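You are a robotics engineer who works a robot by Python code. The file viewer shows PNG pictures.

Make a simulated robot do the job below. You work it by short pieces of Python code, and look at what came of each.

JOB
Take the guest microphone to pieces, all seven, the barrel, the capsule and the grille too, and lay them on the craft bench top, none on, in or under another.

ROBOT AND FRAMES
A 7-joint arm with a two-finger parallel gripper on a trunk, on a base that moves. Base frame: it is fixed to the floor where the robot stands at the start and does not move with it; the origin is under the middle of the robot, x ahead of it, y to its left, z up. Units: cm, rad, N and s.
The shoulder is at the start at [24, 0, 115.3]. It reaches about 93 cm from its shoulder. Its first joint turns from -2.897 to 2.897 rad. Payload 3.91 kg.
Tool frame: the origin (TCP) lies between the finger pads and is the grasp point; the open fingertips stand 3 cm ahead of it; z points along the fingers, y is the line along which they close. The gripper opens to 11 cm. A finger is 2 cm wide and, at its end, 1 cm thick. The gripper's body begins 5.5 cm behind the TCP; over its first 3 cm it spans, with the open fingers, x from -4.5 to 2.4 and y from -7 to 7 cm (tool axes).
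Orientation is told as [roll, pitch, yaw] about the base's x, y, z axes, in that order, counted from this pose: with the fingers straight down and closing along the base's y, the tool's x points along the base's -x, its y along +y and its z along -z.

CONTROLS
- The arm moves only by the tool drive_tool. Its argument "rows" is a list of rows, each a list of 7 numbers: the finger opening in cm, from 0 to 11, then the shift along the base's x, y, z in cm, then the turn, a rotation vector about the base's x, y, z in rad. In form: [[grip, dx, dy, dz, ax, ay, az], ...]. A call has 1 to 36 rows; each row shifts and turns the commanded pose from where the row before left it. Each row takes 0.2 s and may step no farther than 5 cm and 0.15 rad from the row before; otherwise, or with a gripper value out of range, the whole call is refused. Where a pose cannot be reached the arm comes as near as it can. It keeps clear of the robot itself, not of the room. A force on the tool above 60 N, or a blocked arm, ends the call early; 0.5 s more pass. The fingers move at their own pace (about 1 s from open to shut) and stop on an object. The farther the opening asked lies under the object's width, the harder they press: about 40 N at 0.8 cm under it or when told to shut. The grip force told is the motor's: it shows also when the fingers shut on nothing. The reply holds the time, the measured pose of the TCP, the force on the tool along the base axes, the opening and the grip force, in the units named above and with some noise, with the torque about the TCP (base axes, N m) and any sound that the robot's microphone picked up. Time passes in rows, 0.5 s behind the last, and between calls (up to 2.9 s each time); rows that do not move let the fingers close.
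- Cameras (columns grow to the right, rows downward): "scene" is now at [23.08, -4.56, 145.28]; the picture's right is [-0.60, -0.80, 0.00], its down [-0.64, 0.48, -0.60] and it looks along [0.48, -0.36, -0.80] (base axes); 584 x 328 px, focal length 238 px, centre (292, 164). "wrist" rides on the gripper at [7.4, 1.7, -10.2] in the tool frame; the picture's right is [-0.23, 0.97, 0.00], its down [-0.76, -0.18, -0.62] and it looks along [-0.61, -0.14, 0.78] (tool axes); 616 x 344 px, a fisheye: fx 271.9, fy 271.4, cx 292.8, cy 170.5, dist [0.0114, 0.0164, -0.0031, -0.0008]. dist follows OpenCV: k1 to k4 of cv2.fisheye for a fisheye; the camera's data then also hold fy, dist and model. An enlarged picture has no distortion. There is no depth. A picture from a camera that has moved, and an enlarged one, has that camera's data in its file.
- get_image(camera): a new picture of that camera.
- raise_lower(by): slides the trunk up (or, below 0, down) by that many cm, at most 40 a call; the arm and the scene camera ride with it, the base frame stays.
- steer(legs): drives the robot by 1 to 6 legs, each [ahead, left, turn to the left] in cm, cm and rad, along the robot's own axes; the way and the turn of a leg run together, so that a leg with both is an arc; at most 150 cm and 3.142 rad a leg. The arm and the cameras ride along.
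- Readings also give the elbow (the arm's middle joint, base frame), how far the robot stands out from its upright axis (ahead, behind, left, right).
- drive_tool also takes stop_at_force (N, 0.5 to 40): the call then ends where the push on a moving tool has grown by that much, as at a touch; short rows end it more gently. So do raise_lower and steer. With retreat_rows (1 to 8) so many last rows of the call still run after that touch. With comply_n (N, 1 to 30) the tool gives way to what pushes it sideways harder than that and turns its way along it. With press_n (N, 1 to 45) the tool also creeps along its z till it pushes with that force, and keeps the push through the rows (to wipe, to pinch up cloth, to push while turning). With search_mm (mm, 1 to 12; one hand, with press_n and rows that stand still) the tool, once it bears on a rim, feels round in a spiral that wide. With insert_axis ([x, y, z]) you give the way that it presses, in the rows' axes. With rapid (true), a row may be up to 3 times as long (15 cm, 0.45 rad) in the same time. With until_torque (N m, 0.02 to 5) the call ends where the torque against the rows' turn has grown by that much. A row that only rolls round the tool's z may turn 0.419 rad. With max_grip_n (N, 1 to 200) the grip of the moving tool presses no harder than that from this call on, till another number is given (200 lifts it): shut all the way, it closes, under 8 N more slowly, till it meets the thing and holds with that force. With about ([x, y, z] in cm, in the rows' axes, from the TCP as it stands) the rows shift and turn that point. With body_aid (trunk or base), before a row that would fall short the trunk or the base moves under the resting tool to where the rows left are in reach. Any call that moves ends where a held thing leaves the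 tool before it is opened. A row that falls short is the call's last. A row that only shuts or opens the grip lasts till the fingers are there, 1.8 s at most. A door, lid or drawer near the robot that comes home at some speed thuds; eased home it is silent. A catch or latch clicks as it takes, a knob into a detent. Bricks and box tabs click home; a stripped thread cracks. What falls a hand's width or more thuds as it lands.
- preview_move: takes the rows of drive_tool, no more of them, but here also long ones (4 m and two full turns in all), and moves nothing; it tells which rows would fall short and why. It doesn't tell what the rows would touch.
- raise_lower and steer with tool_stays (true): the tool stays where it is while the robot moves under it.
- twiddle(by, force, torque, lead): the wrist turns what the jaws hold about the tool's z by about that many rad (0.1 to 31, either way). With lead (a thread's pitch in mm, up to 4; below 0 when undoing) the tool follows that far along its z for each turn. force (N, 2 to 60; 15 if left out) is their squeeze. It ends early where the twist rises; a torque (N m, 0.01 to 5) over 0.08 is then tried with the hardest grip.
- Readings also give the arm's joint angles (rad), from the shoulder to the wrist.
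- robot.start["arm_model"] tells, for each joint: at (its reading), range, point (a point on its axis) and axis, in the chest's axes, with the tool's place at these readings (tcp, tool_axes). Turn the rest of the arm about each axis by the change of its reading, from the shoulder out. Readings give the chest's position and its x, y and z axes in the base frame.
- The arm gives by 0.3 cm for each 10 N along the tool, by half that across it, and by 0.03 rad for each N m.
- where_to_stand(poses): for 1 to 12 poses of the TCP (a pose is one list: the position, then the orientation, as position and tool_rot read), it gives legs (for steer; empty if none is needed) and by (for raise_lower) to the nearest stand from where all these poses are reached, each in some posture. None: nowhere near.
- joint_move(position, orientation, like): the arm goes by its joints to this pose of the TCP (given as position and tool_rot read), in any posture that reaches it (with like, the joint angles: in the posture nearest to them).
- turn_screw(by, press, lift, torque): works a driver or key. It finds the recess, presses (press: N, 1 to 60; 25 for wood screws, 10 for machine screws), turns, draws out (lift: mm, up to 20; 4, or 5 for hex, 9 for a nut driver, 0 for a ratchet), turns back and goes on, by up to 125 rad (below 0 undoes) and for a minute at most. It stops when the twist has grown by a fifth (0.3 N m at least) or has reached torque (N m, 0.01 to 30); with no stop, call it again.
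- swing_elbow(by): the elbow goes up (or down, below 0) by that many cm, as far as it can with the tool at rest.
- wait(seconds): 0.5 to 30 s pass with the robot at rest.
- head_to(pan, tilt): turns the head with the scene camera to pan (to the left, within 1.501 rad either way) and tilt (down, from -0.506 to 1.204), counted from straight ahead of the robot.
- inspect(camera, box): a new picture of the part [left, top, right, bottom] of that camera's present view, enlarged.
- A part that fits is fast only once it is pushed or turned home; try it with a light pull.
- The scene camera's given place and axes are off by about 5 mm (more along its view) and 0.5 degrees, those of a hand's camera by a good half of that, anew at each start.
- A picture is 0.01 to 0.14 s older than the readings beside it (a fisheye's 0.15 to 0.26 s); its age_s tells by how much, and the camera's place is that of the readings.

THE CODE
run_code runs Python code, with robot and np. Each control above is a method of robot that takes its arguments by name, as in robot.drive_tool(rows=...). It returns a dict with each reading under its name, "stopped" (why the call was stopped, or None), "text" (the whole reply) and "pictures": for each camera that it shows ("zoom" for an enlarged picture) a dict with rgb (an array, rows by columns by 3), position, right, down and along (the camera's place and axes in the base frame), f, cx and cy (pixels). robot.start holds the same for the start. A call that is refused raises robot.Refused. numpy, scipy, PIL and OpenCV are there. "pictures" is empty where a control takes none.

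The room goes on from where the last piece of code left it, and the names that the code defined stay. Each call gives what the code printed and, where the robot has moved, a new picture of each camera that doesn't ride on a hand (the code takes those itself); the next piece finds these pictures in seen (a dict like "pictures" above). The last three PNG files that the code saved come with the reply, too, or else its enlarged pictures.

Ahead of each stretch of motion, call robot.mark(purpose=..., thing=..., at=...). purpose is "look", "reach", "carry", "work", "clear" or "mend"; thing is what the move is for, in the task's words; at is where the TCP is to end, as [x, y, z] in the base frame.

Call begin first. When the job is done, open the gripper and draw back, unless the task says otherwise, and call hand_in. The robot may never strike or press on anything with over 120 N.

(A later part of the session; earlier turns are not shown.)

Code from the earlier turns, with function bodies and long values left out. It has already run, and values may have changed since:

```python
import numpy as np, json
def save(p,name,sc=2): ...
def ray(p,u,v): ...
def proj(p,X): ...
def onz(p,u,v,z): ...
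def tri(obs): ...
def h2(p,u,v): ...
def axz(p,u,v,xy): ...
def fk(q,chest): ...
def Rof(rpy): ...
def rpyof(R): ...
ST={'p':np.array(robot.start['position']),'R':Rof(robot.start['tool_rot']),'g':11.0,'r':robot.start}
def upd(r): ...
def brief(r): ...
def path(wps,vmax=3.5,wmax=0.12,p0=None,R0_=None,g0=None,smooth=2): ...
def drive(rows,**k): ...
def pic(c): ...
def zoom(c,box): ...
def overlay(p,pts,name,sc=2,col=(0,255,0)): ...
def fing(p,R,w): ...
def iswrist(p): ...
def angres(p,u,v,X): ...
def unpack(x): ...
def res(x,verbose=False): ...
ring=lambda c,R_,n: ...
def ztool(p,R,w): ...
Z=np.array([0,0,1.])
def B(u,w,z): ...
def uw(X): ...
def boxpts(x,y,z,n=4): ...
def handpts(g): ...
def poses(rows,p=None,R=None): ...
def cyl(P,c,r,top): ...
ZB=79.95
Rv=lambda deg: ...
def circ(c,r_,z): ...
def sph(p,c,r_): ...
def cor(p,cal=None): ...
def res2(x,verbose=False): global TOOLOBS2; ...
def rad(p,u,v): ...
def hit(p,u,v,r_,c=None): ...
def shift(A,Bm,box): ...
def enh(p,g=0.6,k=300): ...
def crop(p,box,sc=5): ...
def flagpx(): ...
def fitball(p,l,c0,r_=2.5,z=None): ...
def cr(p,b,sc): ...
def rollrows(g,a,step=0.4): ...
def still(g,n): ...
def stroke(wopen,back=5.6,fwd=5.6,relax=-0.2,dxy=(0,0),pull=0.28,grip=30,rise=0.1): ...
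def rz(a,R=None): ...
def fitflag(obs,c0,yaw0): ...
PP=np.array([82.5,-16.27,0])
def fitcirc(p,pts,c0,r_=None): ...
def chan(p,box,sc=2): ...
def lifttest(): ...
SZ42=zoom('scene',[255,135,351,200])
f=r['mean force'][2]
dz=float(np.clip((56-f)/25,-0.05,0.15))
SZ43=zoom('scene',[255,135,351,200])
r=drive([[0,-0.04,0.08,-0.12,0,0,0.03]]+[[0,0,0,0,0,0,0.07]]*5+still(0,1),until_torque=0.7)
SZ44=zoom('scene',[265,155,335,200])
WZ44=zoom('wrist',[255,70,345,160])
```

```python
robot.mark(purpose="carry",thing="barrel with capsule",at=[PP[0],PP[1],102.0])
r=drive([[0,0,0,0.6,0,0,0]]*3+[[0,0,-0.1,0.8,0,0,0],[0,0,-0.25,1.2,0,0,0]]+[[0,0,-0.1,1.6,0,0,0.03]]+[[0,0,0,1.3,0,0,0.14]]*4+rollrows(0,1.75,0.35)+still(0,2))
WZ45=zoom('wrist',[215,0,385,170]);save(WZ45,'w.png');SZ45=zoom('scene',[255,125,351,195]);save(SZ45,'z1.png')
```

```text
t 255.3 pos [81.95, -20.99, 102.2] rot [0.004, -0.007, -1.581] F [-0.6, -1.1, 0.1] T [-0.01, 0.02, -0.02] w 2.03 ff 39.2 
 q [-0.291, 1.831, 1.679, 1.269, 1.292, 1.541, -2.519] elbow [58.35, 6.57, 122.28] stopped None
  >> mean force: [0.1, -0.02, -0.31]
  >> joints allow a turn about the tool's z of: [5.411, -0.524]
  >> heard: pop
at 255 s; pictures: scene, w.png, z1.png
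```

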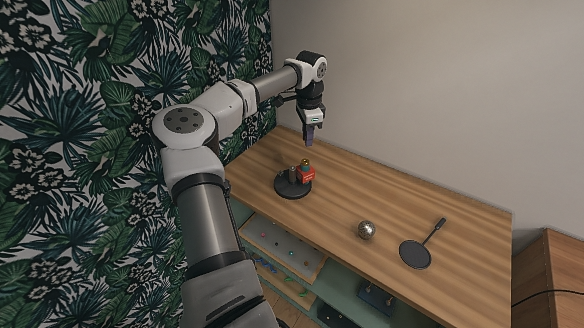

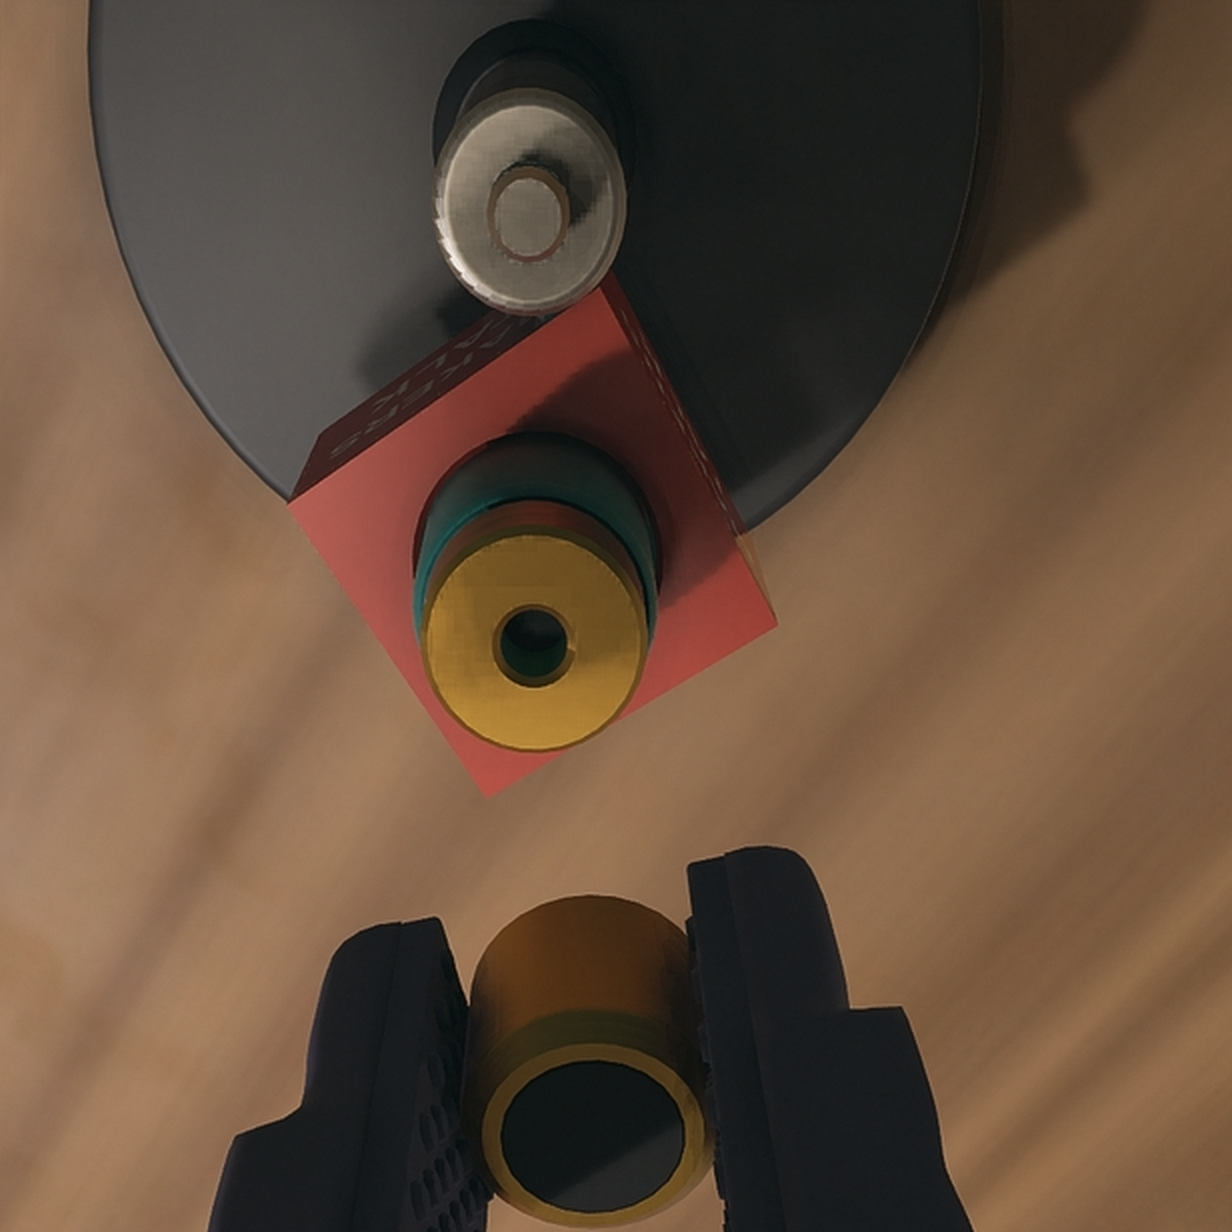

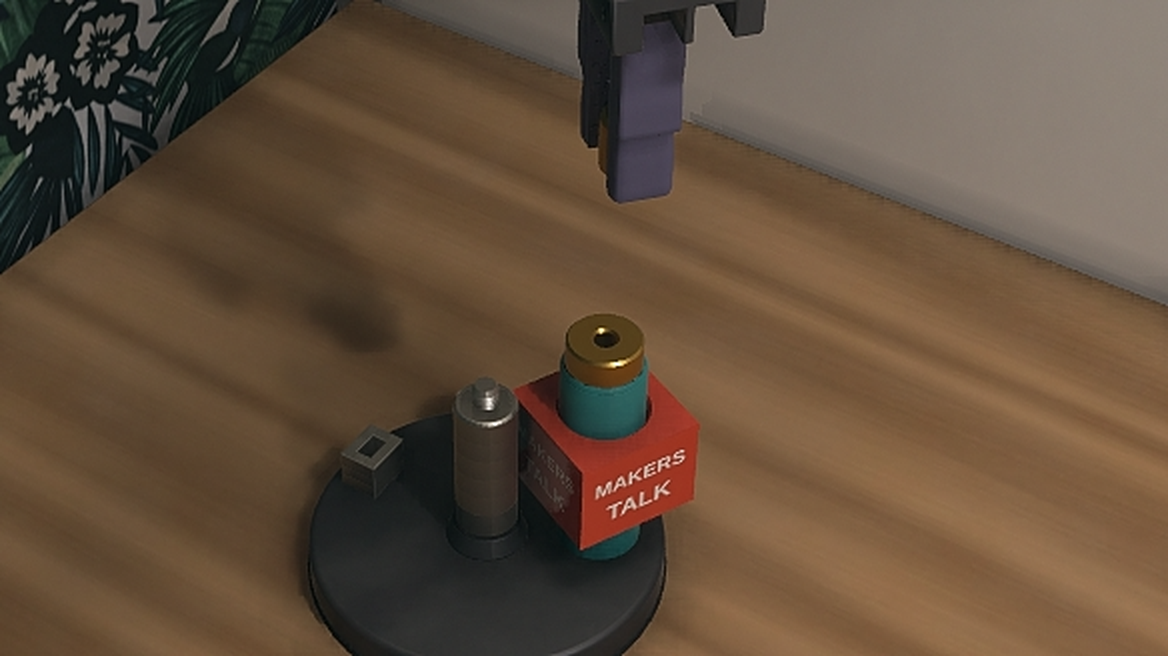

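```python
BA=onz(*h2(cor(WZ45),535,643),92.15)[:2];print('barrel',BA,'post',onz(*h2(cor(WZ45),528,217),89.95),onz(*h2(cor(WZ45),530,200),89.05))
print('scene',onz(*h2(cor(SZ45),605,338),92.15),onz(*h2(cor(SZ45),485,386),89.95))
Rk=Rof([0,np.radians(59),np.radians(131)]);CP=B(33.5,71,0);p=ST['p']
tipT=np.array([0,0,3.0])
goal=CP+(ZB+2.6)*Z-Rk@tipT
wps=[(p+[-5,-3,0],Rof([0,0.1,4.2]),0),(B(35,67,97),Rof([0,0.45,3.3]),0),(B(33.5,67.5,89),Rof([0,0.9,2.45]),0),(goal,Rk,0)]
rows=path(wps,vmax=3,wmax=0.145);print(len(rows),goal)
GP2=np.array([57.27,-32.39])
for nm,c,r_,t in(('barrel',BA,1.6,92.2),('flag',BA,3.5,88.7),('grille',GP2,2.5,85.4),('base',PP[:2],6.9,82.1),('post',PP[:2],1.2,90)):
    print(nm,min(cyl(handpts(2)@R_.T+p_,c,r_,t) for p_,R_ in poses(rows)))
print(min((handpts(2)@R_.T+p_)[:,2].min() for p_,R_ in poses(rows)))
print(robot.preview_move(rows=rows)['text'])
```

```text
barrel [ 81.616 -19.962] post [ 82.55  -15.878  89.95 ] [ 82.577 -15.813  89.05 ]
scene [ 81.204 -20.285  92.15 ] [ 82.157 -16.141  89.95 ]
21 [ 70.176 -29.666  84.095]
barrel 6.988500713942031
flag 5.30511094909797
grille 1.6541648909441733
base 5.3563324989273475
post 9.582160587813872
81.6928326992979
every row is in reach
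at 255 s; pictures: scene
```

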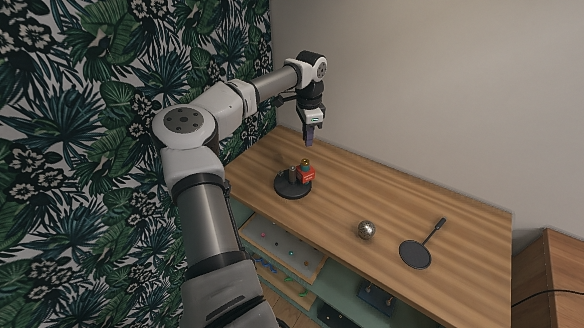

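```python
CP=B(35,71,0);goal=CP+(ZB+2.6)*Z-Rk@tipT
wps=[(p+[-5,-3,0],Rof([0,0.1,4.2]),0),(B(36,67,97),Rof([0,0.45,3.3]),0),(B(35,67.5,89),Rof([0,0.9,2.45]),0),(goal,Rk,0)]
rows=path(wps,vmax=3,wmax=0.145)
robot.mark(purpose="carry",thing="capsule",at=list(goal-1.6*Z))
r=drive(rows+still(0,1),max_grip_n=15)
save(pic('wrist'),'w.png');SZ46=zoom('scene',[265,140,405,235]);save(SZ46,'z1.png')
```

```text
t 260.1 pos [71.28, -28.71, 84.01] rot [-0.01, 1.031, 2.285] F [-0.3, 0.0, 0.5] T [0.03, 0.0, -0.02] w 2.05 ff 17.4 
 q [-0.714, 1.206, 1.895, 2.054, 2.862, 0.698, -1.004] elbow [51.2, 18.92, 99.72] stopped None
  >> joints allow a turn about the tool's z of: [4.014, -3.316]
at 260 s; pictures: scene, w.png, z1.png
```

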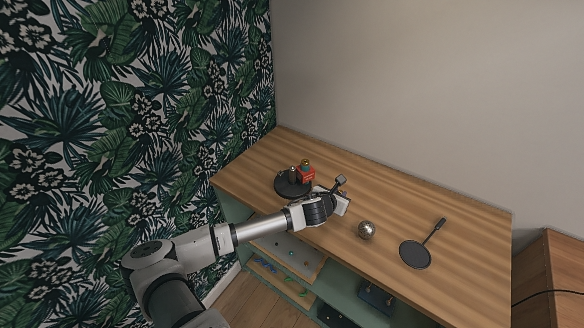

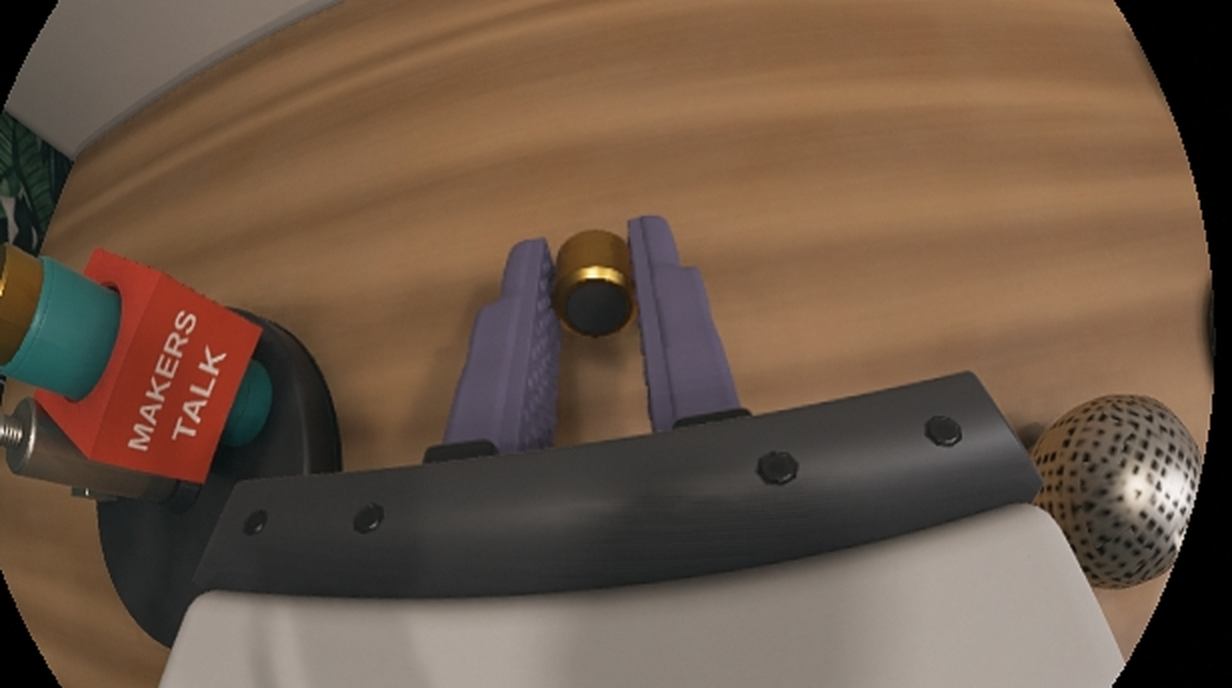

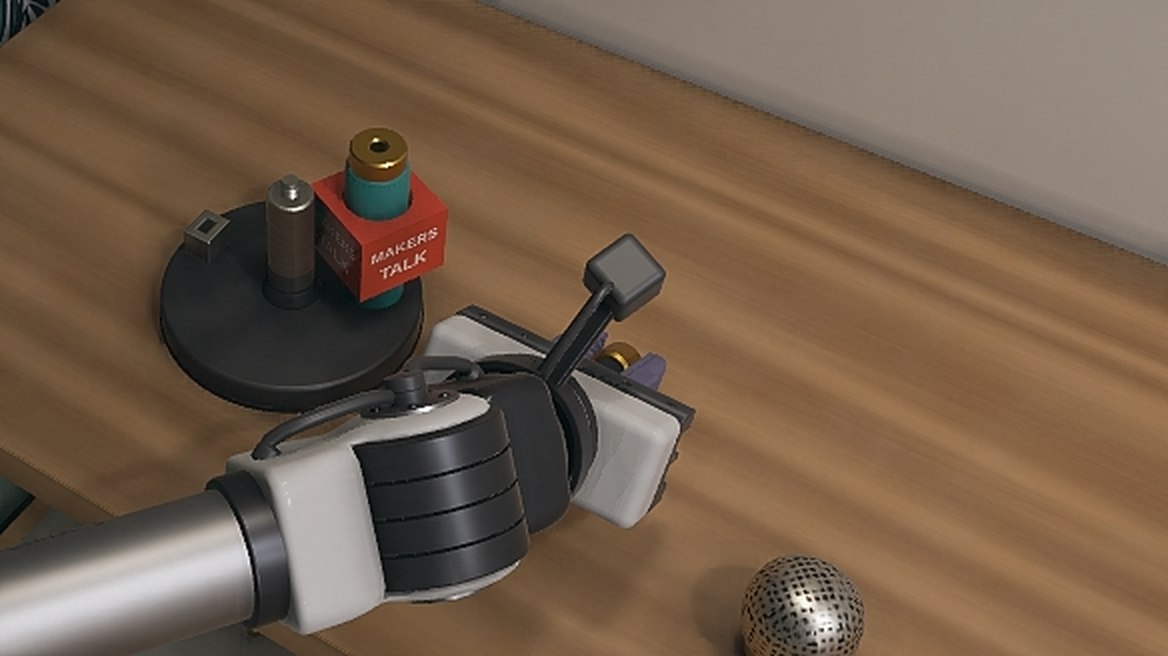

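```python
r=drive([[0,0,0,-0.25,0,0,0]]*4+[[0,0,0,-0.15,0,0,0]]*7,stop_at_force=2.5)
print('tip centre z',(ST['p']+ST['R']@tipT)[2]-ZB)
if r['stopped'] and 'force' in r['stopped']:
    robot.mark(purpose="clear",thing="capsule",at=list(ST['p']+6*Z))
    r=drive(still(2.7,6))
save(pic('wrist'),'w.png');WZ47=zoom('wrist',[245,85,355,195]);save(WZ47,'z1.png',1)
```

```text
t 262.5 pos [71.29, -28.59, 82.59] rot [-0.007, 1.03, 2.289] F [0.2, -0.1, 2.0] T [0.01, -0.03, -0.02] w 2.05 ff 17.5 
 q [-0.738, 1.136, 1.894, 2.037, 2.864, 0.696, -0.93] elbow [50.36, 19.11, 97.52] stopped stopped in row 10: the force on the tool changed by as much as was asked; the commanded pose now lies on the row's line, as far along as the tool got
  >> joints allow a turn about the tool's z of: [3.84, -3.316]
  >> stopped in row 10: the force on the tool changed by as much as was asked; the commanded pose now lies on the row's line, as far along as the tool got
tip centre z 1.0955813041207279
t 264.0 pos [71.29, -28.59, 82.59] rot [-0.007, 1.03, 2.289] F [-0.2, -0.2, -0.2] T [0.04, 0.03, 0.02] w 2.66 ff 0.1 
 q [-0.738, 1.136, 1.894, 2.037, 2.864, 0.696, -0.93] elbow [50.36, 19.11, 97.52] stopped None
  >> mean force: [-0.04, 0.09, 0.03]
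  >> joints allow a turn about the tool's z of: [3.84, -3.316]
at 264 s; pictures: scene, w.png, z1.png
```

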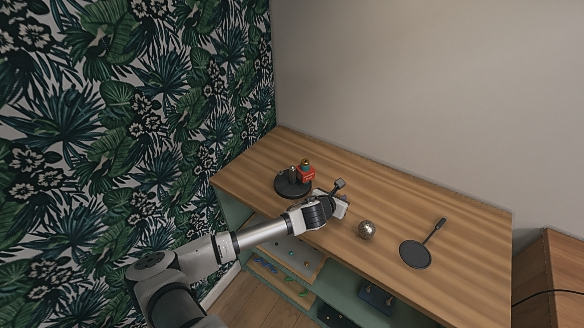

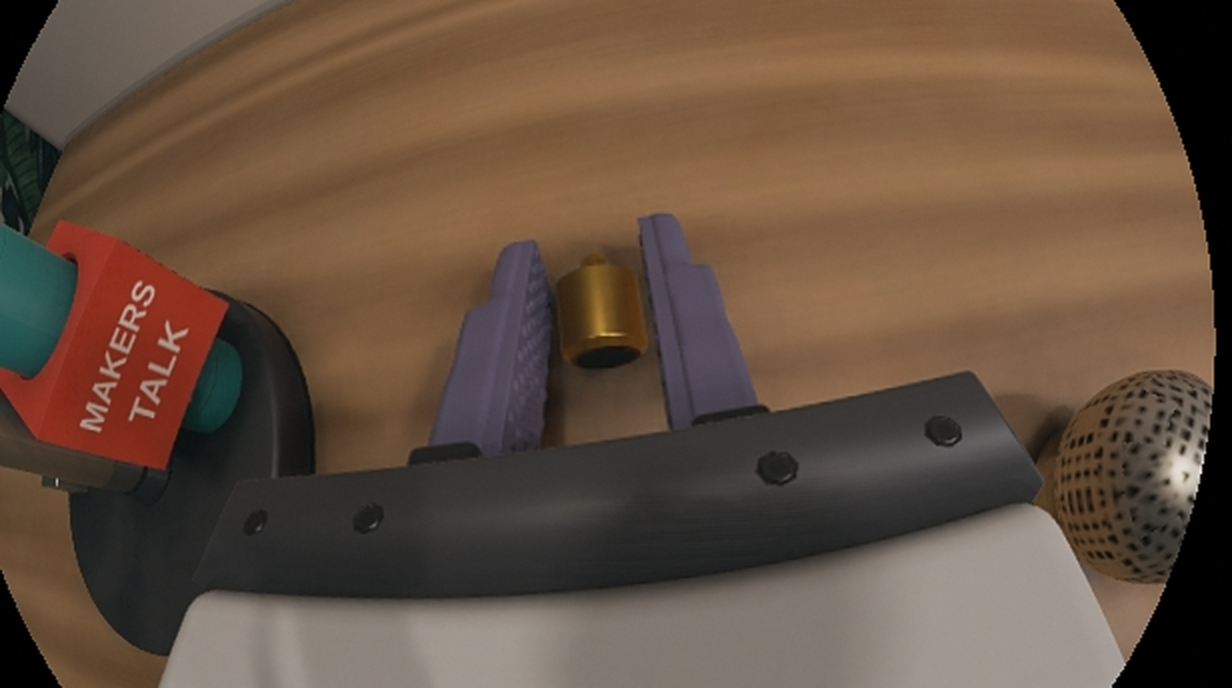

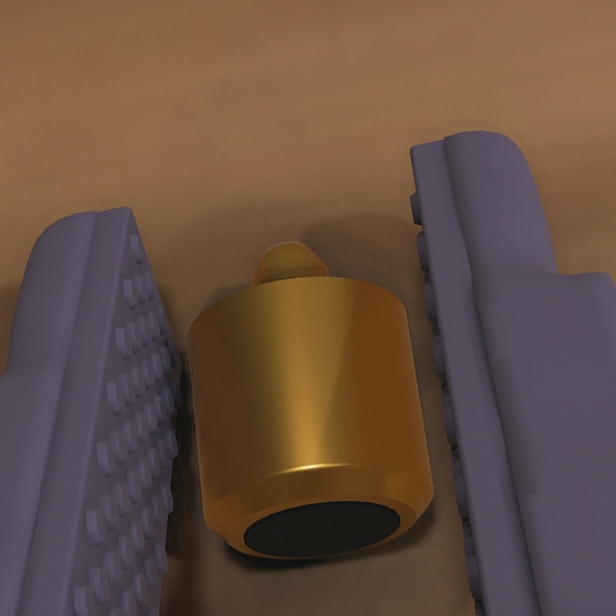

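```python
fx=fitflag([(WZ45,287,504,1),(WZ45,600,288,1),(WZ45,779,624,1),(WZ45,488,799,1),(WZ45,319,436,0)],np.r_[BA,88.6],0.26);print(fx)
fy=fx[0][3]+np.pi/2
p=ST['p'];Rf=Rof([0,0,fy]);FP=np.array([81.6,-20.25])
r=drive([[3.3,0,0,0.1,0,0,0],[3.5,0,0,0.6,0,0,0],[3.6,0,0,1.4,0,0,0]]+path([(p+7*Z,Rof([0,0.95,2.28]),4),(B(38,70,98),Rof([0,0.5,2.1]),6),(np.r_[FP-[2,2],100],Rof([0,0.08,fy+0.05]),7),(np.r_[FP,98],Rf,7)],p0=p+2.1*Z,g0=3.6,vmax=3,wmax=0.13,smooth=1)+still(7,2)) if False else None
rows=[[3.3,0,0,0.1,0,0,0],[3.5,0,0,0.6,0,0,0],[3.6,0,0,1.4,0,0,0]]+path([(p+7*Z,Rof([0,0.95,2.28]),4),(B(38,70,98),Rof([0,0.5,2.1]),6),(np.r_[FP-[2,2],100],Rof([0,0.08,fy+0.05]),7),(np.r_[FP,98],Rf,7)],p0=p+2.1*Z,g0=3.6,vmax=3,wmax=0.13)+still(7,2)
for nm,c,r_,t in(('barrel',BA,1.6,92.2),('flag',BA,3.5,88.7),('grille',GP2,2.5,85.4)):
    print(nm,min(cyl(handpts(7)@R_.T+p_,c,r_,t) for p_,R_ in poses(rows)))
print(len(rows),robot.preview_move(rows=rows)['text'])
```

```text
(array([ 81.598, -20.079,  88.668,   0.313,   0.001,   0.005]), np.float64(0.043016978305181475), [1, 0, 3, 2, 5])
barrel 3.332467912874739
flag 4.031659276323142
grille 3.5195156768038354
17 every row is in reach
at 264 s; pictures: scene
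```

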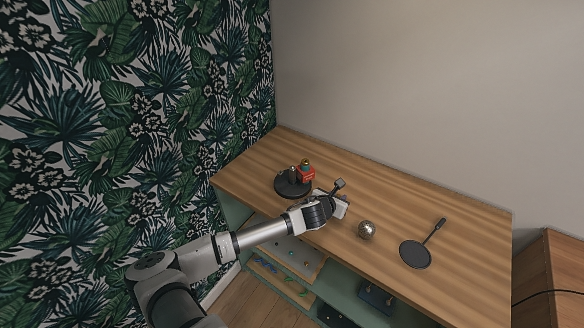

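```python
robot.mark(purpose="clear",thing="capsule",at=list(p+7*Z))
robot.mark(purpose="reach",thing="flag",at=[FP[0],FP[1],89.2])
r=drive(rows)
WZ48=zoom('wrist',[225,20,385,180]);save(WZ48,'w.png');SZ48=zoom('scene',[265,140,405,235]);save(SZ48,'z1.png')
```

```text
t 268.0 pos [81.64, -20.32, 98.15] rot [0.009, 0.002, 1.882] F [-1.3, 0.0, -0.2] T [-0.02, -0.03, 0.0] w 7.05 ff 0.1 
 q [-0.314, 1.756, 1.703, 1.312, 1.351, 1.494, 0.283] elbow [58.81, 7.55, 120.48] stopped None
  >> mean force: [-0.06, 0.2, -0.29]
  >> joints allow a turn about the tool's z of: [2.618, -3.491]
at 268 s; pictures: scene, w.png, z1.png
```

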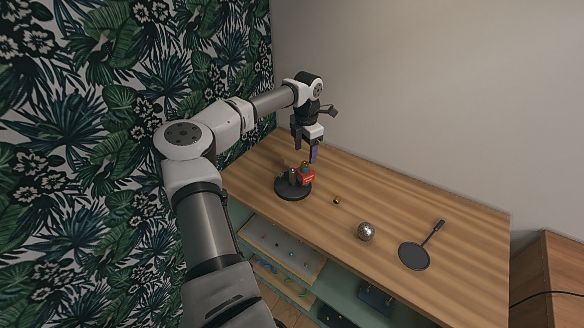

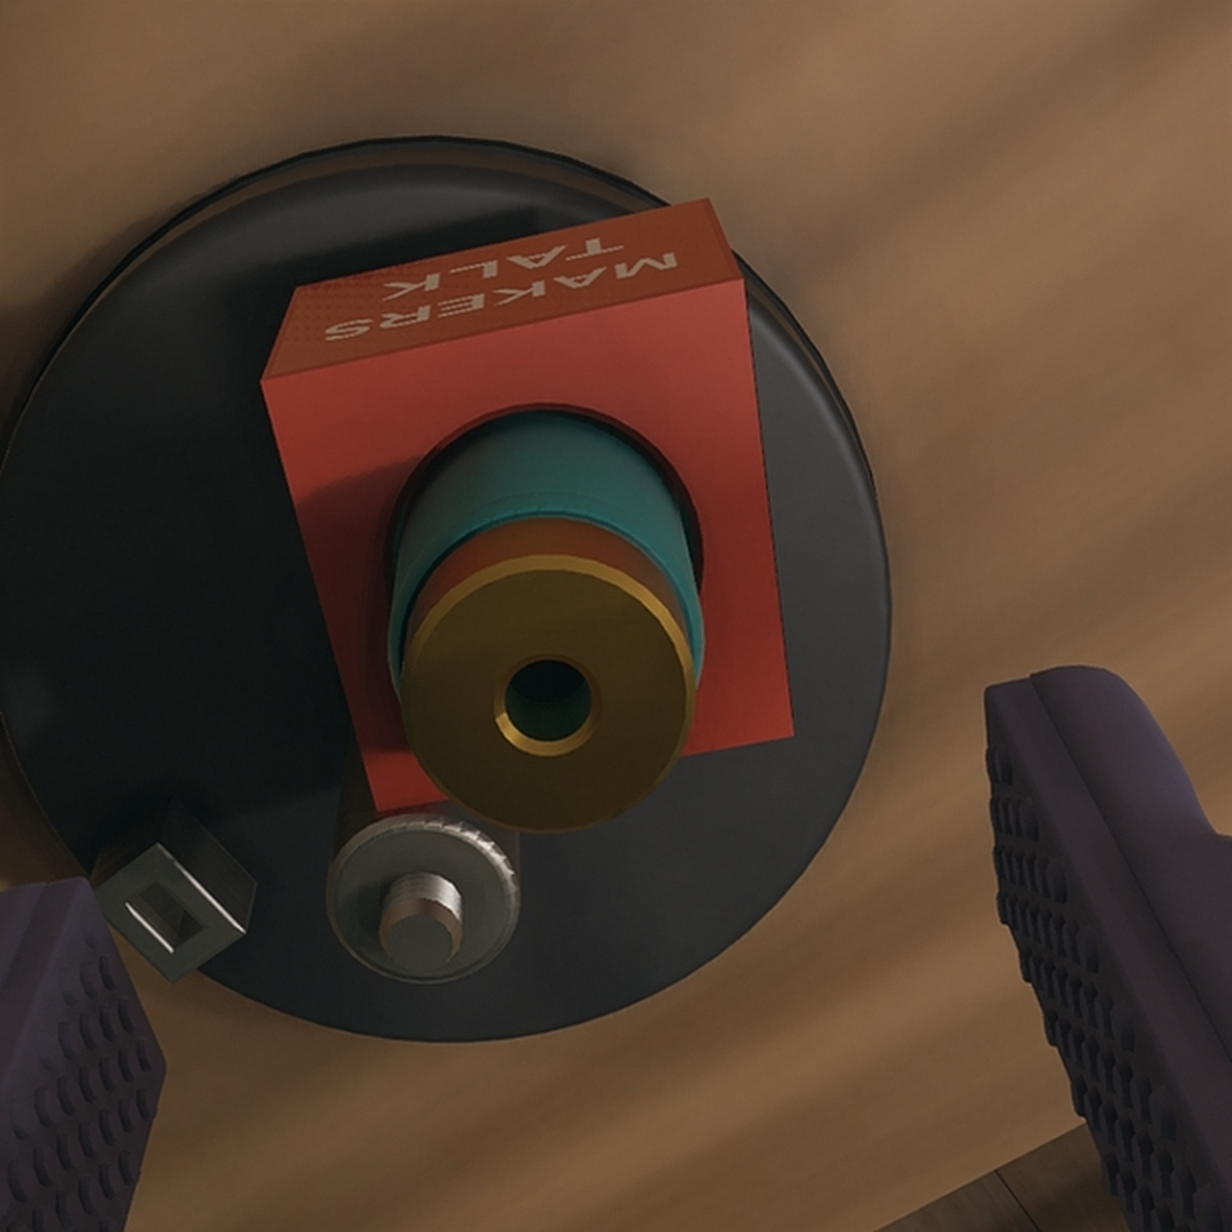

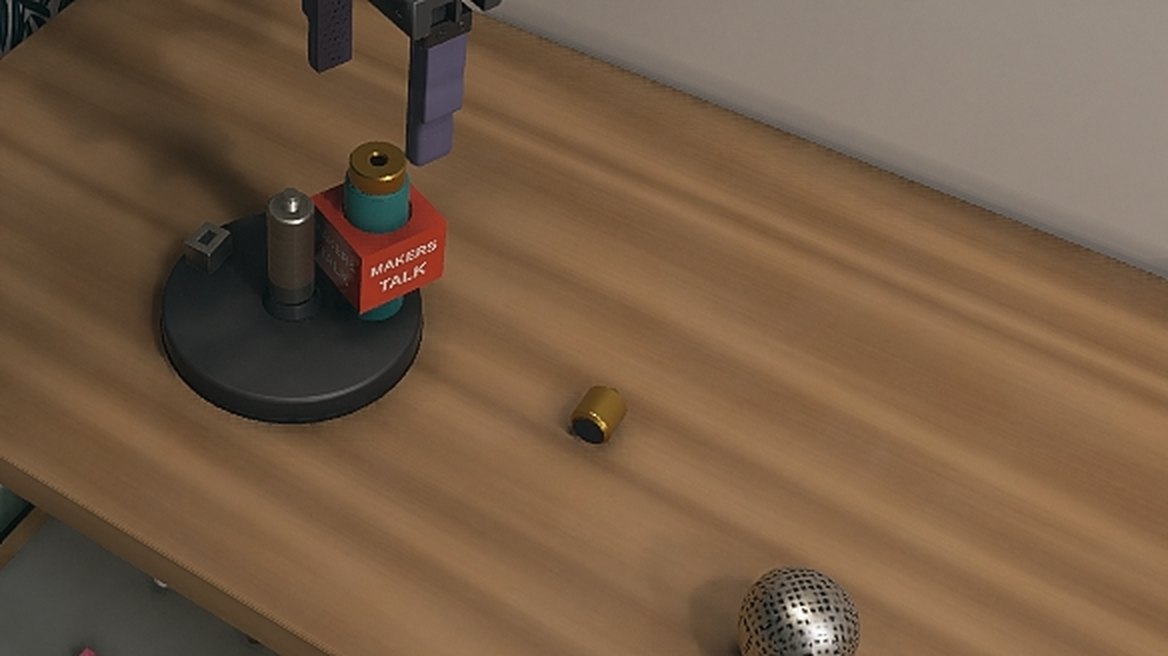

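```python
fx=fitflag([(WZ48,296,287,0),(WZ48,260,382,1),(WZ48,709,198,0),(WZ48,745,279,1),(WZ48,794,736,1),(WZ48,378,811,1)],np.r_[BA,88.6],0.31);print(fx)
dzf=fx[0][2]-88.6
BA=onz(*h2(cor(WZ48),548,704),92.15+dzf)[:2];PPw=onz(*h2(cor(WZ48),419,937),89.95+dzf)[:2];print('barrel',BA,'post',PPw)
FP=(fx[0][:2]+BA)/2;Rf=Rof([0,0,fx[0][3]+np.pi/2])
rows=path([(np.r_[FP,89.3],Rf,6.2)],vmax=2.2)
r=drive(rows+still(0,3),max_grip_n=12)
save(pic('wrist'),'w.png');SZ49=zoom('scene',[255,140,351,205]);save(SZ49,'z1.png')
```

```text
(array([ 81.634, -20.671,  88.881,   0.278,  -0.007,  -0.006]), np.float64(0.025635902477152417), [7, 3, 6, 2, 1, 0])
barrel [ 81.641 -20.696] post [ 82.741 -16.751]
t 271.6 pos [81.63, -20.78, 89.14] rot [-0.004, 0.005, 1.845] F [-0.5, 0.0, 0.9] T [-0.02, -0.03, 0.0] w 4.96 ff 10.8 
 q [-0.297, 1.639, 1.792, 1.312, 1.449, 1.37, 0.298] elbow [59.47, 7.22, 116.28] stopped None
  >> mean force: [-0.37, 0.36, -0.03]
  >> joints allow a turn about the tool's z of: [2.618, -3.316]
at 272 s; pictures: scene, w.png, z1.png
```

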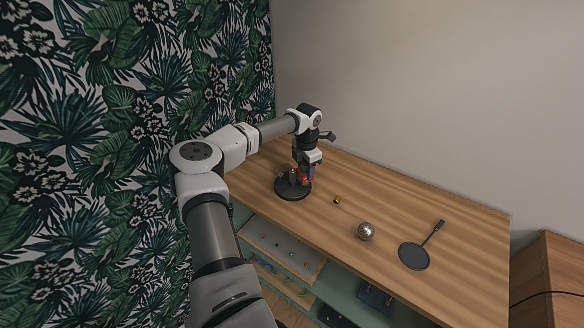

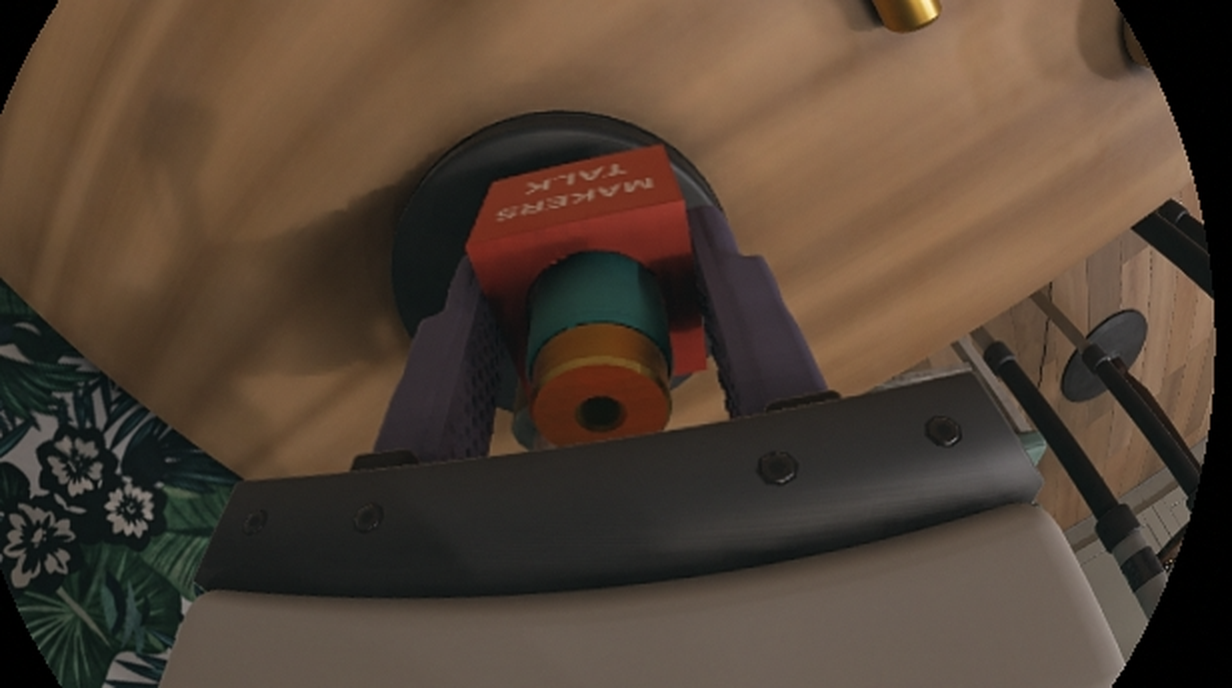

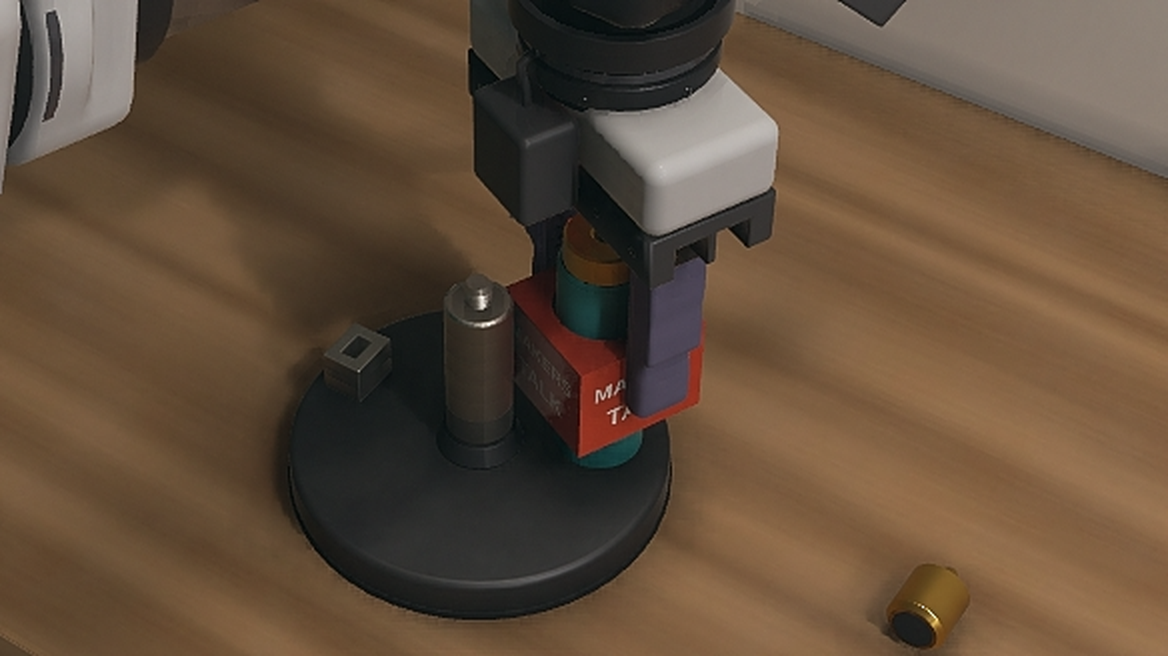

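```python
robot.mark(purpose="work",thing="flag",at=[FP[0],FP[1],98.2])
r=drive([[0,0,0,0.25,0,0,0]]*2+[[0,0,0,0.5,0,0,0]]*4+still(0,3))
save(pic('wrist'),'w.png');SZ50=zoom('scene',[255,140,351,205]);save(SZ50,'z1.png')
```

```text
t 273.5 pos [81.64, -20.67, 91.69] rot [-0.002, 0.01, 1.845] F [-0.4, -2.9, -0.8] T [-0.1, 0.03, 0.0] w 4.96 ff 11.1 
 q [-0.305, 1.672, 1.765, 1.325, 1.422, 1.4, 0.3] elbow [59.26, 7.56, 117.58] stopped None
  >> mean force: [0.48, -2.36, -0.83]
  >> joints allow a turn about the tool's z of: [2.618, -3.316]
at 274 s; pictures: scene, w.png, z1.png
```

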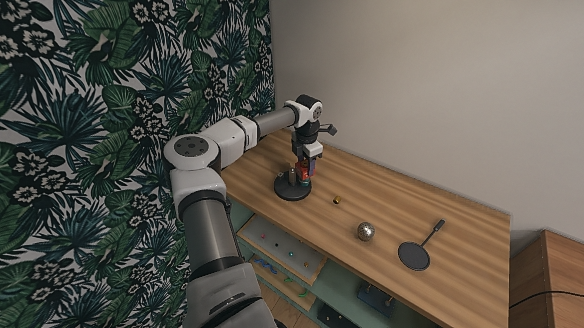

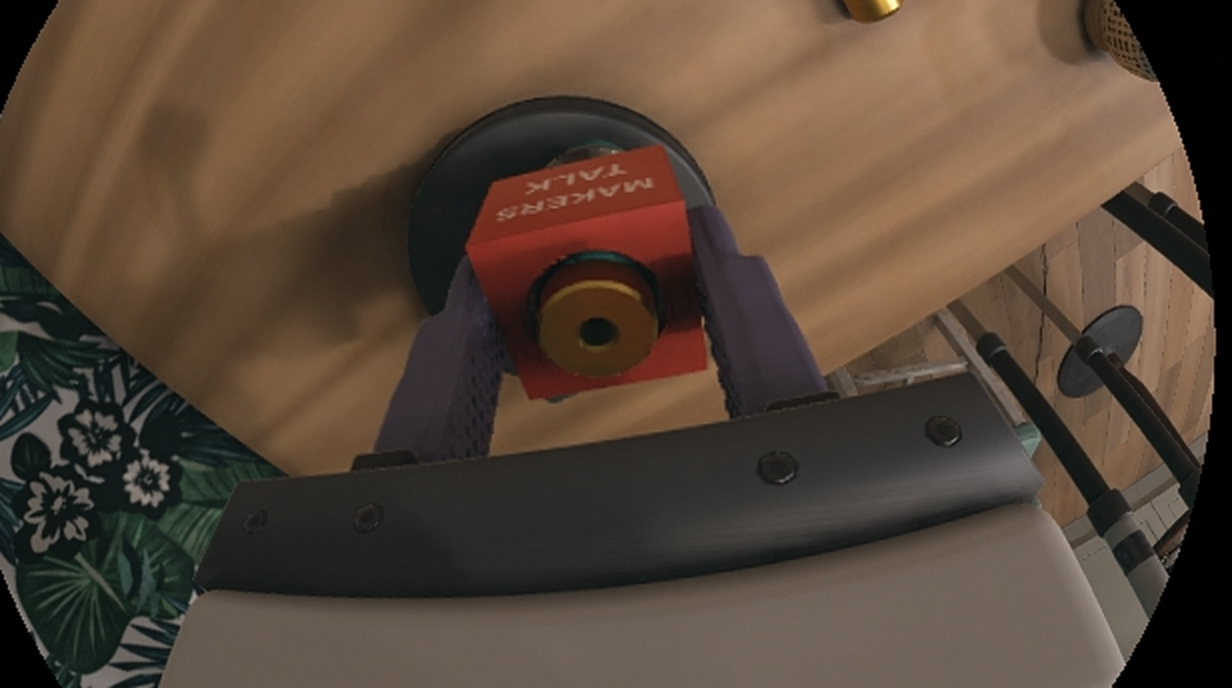

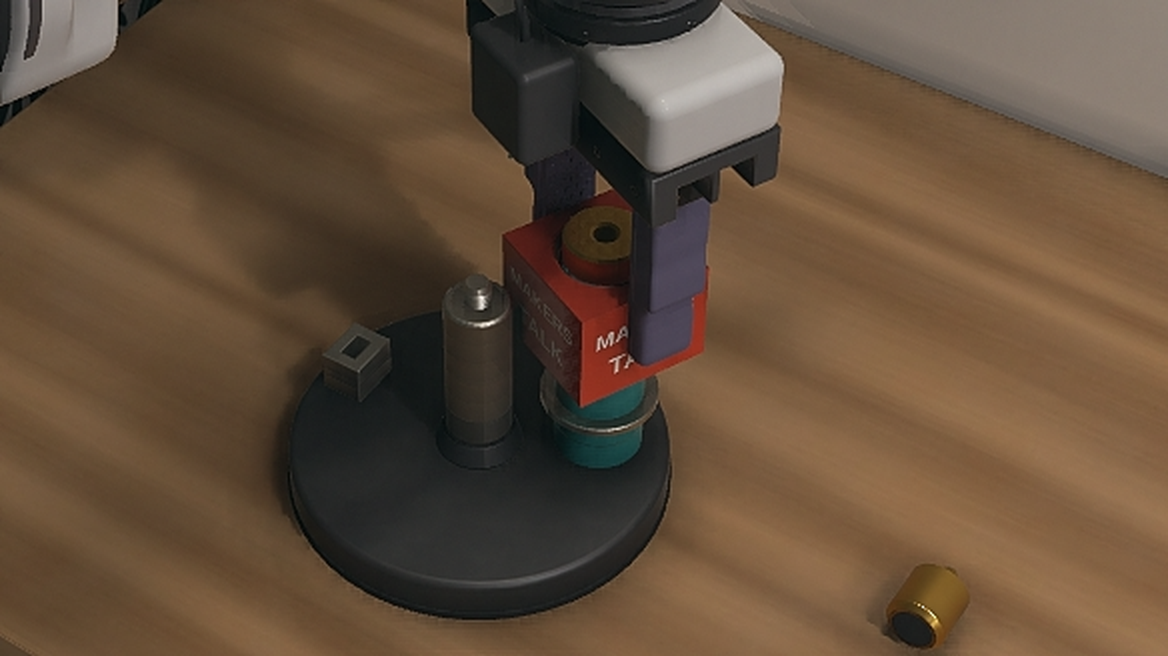

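```python
r=drive([[0,0.02,-0.1,0.5,0,0,0]]+[[0,0,0,0.8,0,0,0]]*8)
SZ51=zoom('scene',[255,135,351,200]);save(SZ51,'z1.png')
print(r['contact_force'])
if r['contact_force'][2]>-1.8:
    FLP=B(20,76,0);p=ST['p']
    robot.mark(purpose="carry",thing="flag",at=[FLP[0],FLP[1],84.4])
    Rl=Rof([0,0,np.radians(131)])
    rows=path([(p+[-3,-4,0.6],None,0),(B(25,75,96),Rof([0,0,2.2]),0),(FLP+90*Z,Rl,0),(FLP+85.6*Z,Rl,0)],vmax=3.2)
    print(robot.preview_move(rows=rows)['text'])
    r=drive(rows)
    r=drive([[0,0,0,-0.2,0,0,0]]*10,stop_at_force=2.5)
    save(pic('wrist'),'w.png')
```

```text
t 275.7 pos [81.69, -20.82, 98.76] rot [-0.004, 0.005, 1.846] F [-0.1, 0.2, -0.5] T [0.0, 0.01, 0.0] w 4.96 ff 11.4 
 q [-0.307, 1.763, 1.698, 1.314, 1.354, 1.492, 0.309] elbow [58.71, 7.36, 120.81] stopped None
  >> joints allow a turn about the tool's z of: [2.618, -3.491]
[-0.1, 0.2, -0.5]
every row is in reach
t 279.0 pos [64.94, -43.93, 85.45] rot [0.001, -0.008, 2.285] F [1.0, -0.2, -0.4] T [0.0, -0.03, 0.02] w 4.96 ff 11.1 
 q [0.178, 1.616, 1.862, 1.339, 1.45, 1.304, -0.635] elbow [58.77, -9.85, 115.05] stopped None
  >> joints allow a turn about the tool's z of: [3.491, -2.618]
t 280.5 pos [64.85, -44.16, 84.66] rot [0.001, -0.008, 2.283] F [0.1, 0.3, -0.2] T [0.02, 0.03, 0.01] w 4.96 ff 11.1 
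 q [0.185, 1.607, 1.869, 1.328, 1.457, 1.297, -0.634] elbow [58.86, -9.98, 114.97] stopped stopped in row 5: the force on the tool changed by as much as was asked; the commanded pose now lies on the row's line, as far along as the tool got
  >> joints allow a turn about the tool's z of: [3.491, -2.618]
  >> stopped in row 5: the force on the tool changed by as much as was asked; the commanded pose now lies on the row's line, as far along as the tool got
at 281 s; pictures: scene, z1.png, w.png
```

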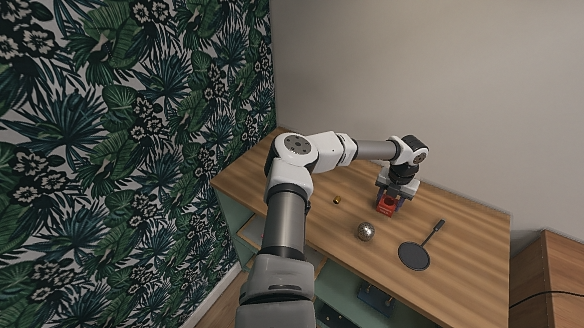

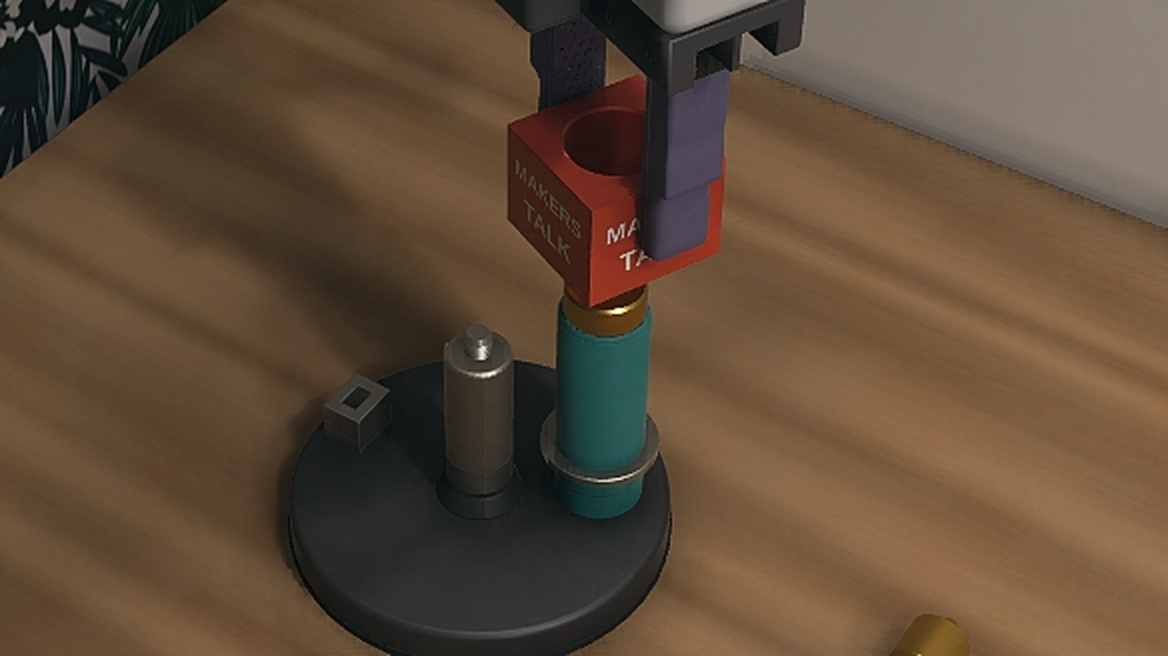

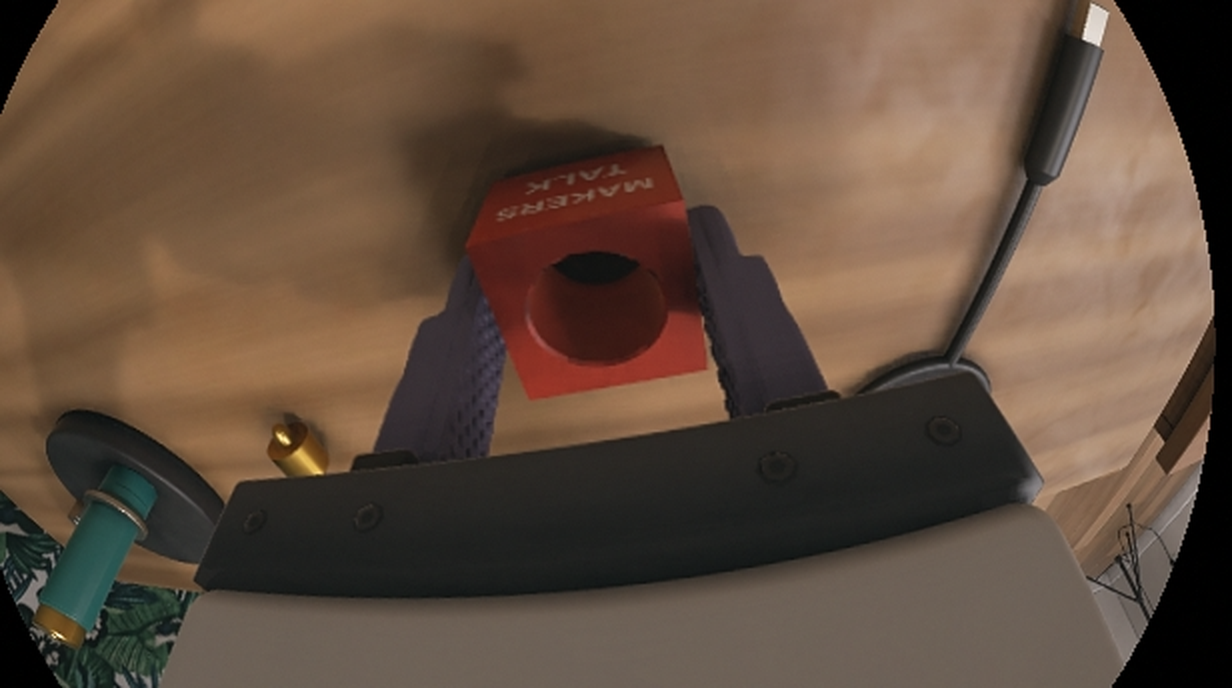

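```python
robot.mark(purpose="clear",thing="flag",at=list(ST['p']+5*Z))
r=drive([[6.4,0,0,0,0,0,0],[6.4,0,0,0,0,0,0]])
p=ST['p'];Rb=Rof([0,0,1.7])
robot.mark(purpose="reach",thing="barrel",at=[BA[0],BA[1],91.0])
rows=path([(p+5*Z,None,6.4),(B(30,73,97),Rof([0,0,2.05]),6),(np.r_[BA-[2,2.5],99],Rof([0,0,1.75]),5.4),(np.r_[BA,97.3],Rb,5.2)],vmax=3.4)+still(5.2,2)
print(min(cyl(handpts(5.4)@R_.T+p_,BA,1.6,92.2) for p_,R_ in poses(rows)))
r=drive(rows)
WZ52=zoom('wrist',[235,35,365,165]);save(WZ52,'w.png');SZ52=zoom('scene',[265,140,425,240]);save(SZ52,'z1.png')
```

```text
t 281.5 pos [64.85, -44.16, 84.66] rot [0.0, -0.007, 2.292] F [-1.0, 0.2, -0.8] T [0.01, -0.03, 0.01] w 6.37 ff 0.0 
 q [0.185, 1.607, 1.869, 1.328, 1.456, 1.297, -0.642] elbow [58.86, -9.98, 114.97] stopped None
  >> mean force: [-0.06, -0.38, 0.01]
  >> joints allow a turn about the tool's z of: [3.491, -2.618]
2.3706539182259796
t 285.0 pos [81.67, -20.73, 97.33] rot [0.003, 0.005, 1.698] F [-0.3, -0.5, -0.1] T [0.02, -0.05, 0.01] w 5.45 ff 0.0 
 q [-0.307, 1.73, 1.712, 1.314, 1.375, 1.473, 0.457] elbow [59.36, 7.62, 120.66] stopped None
  >> mean force: [-0.19, 0.1, -0.32]
  >> joints allow a turn about the tool's z of: [2.443, -3.491]
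at 285 s; pictures: scene, w.png, z1.png
```

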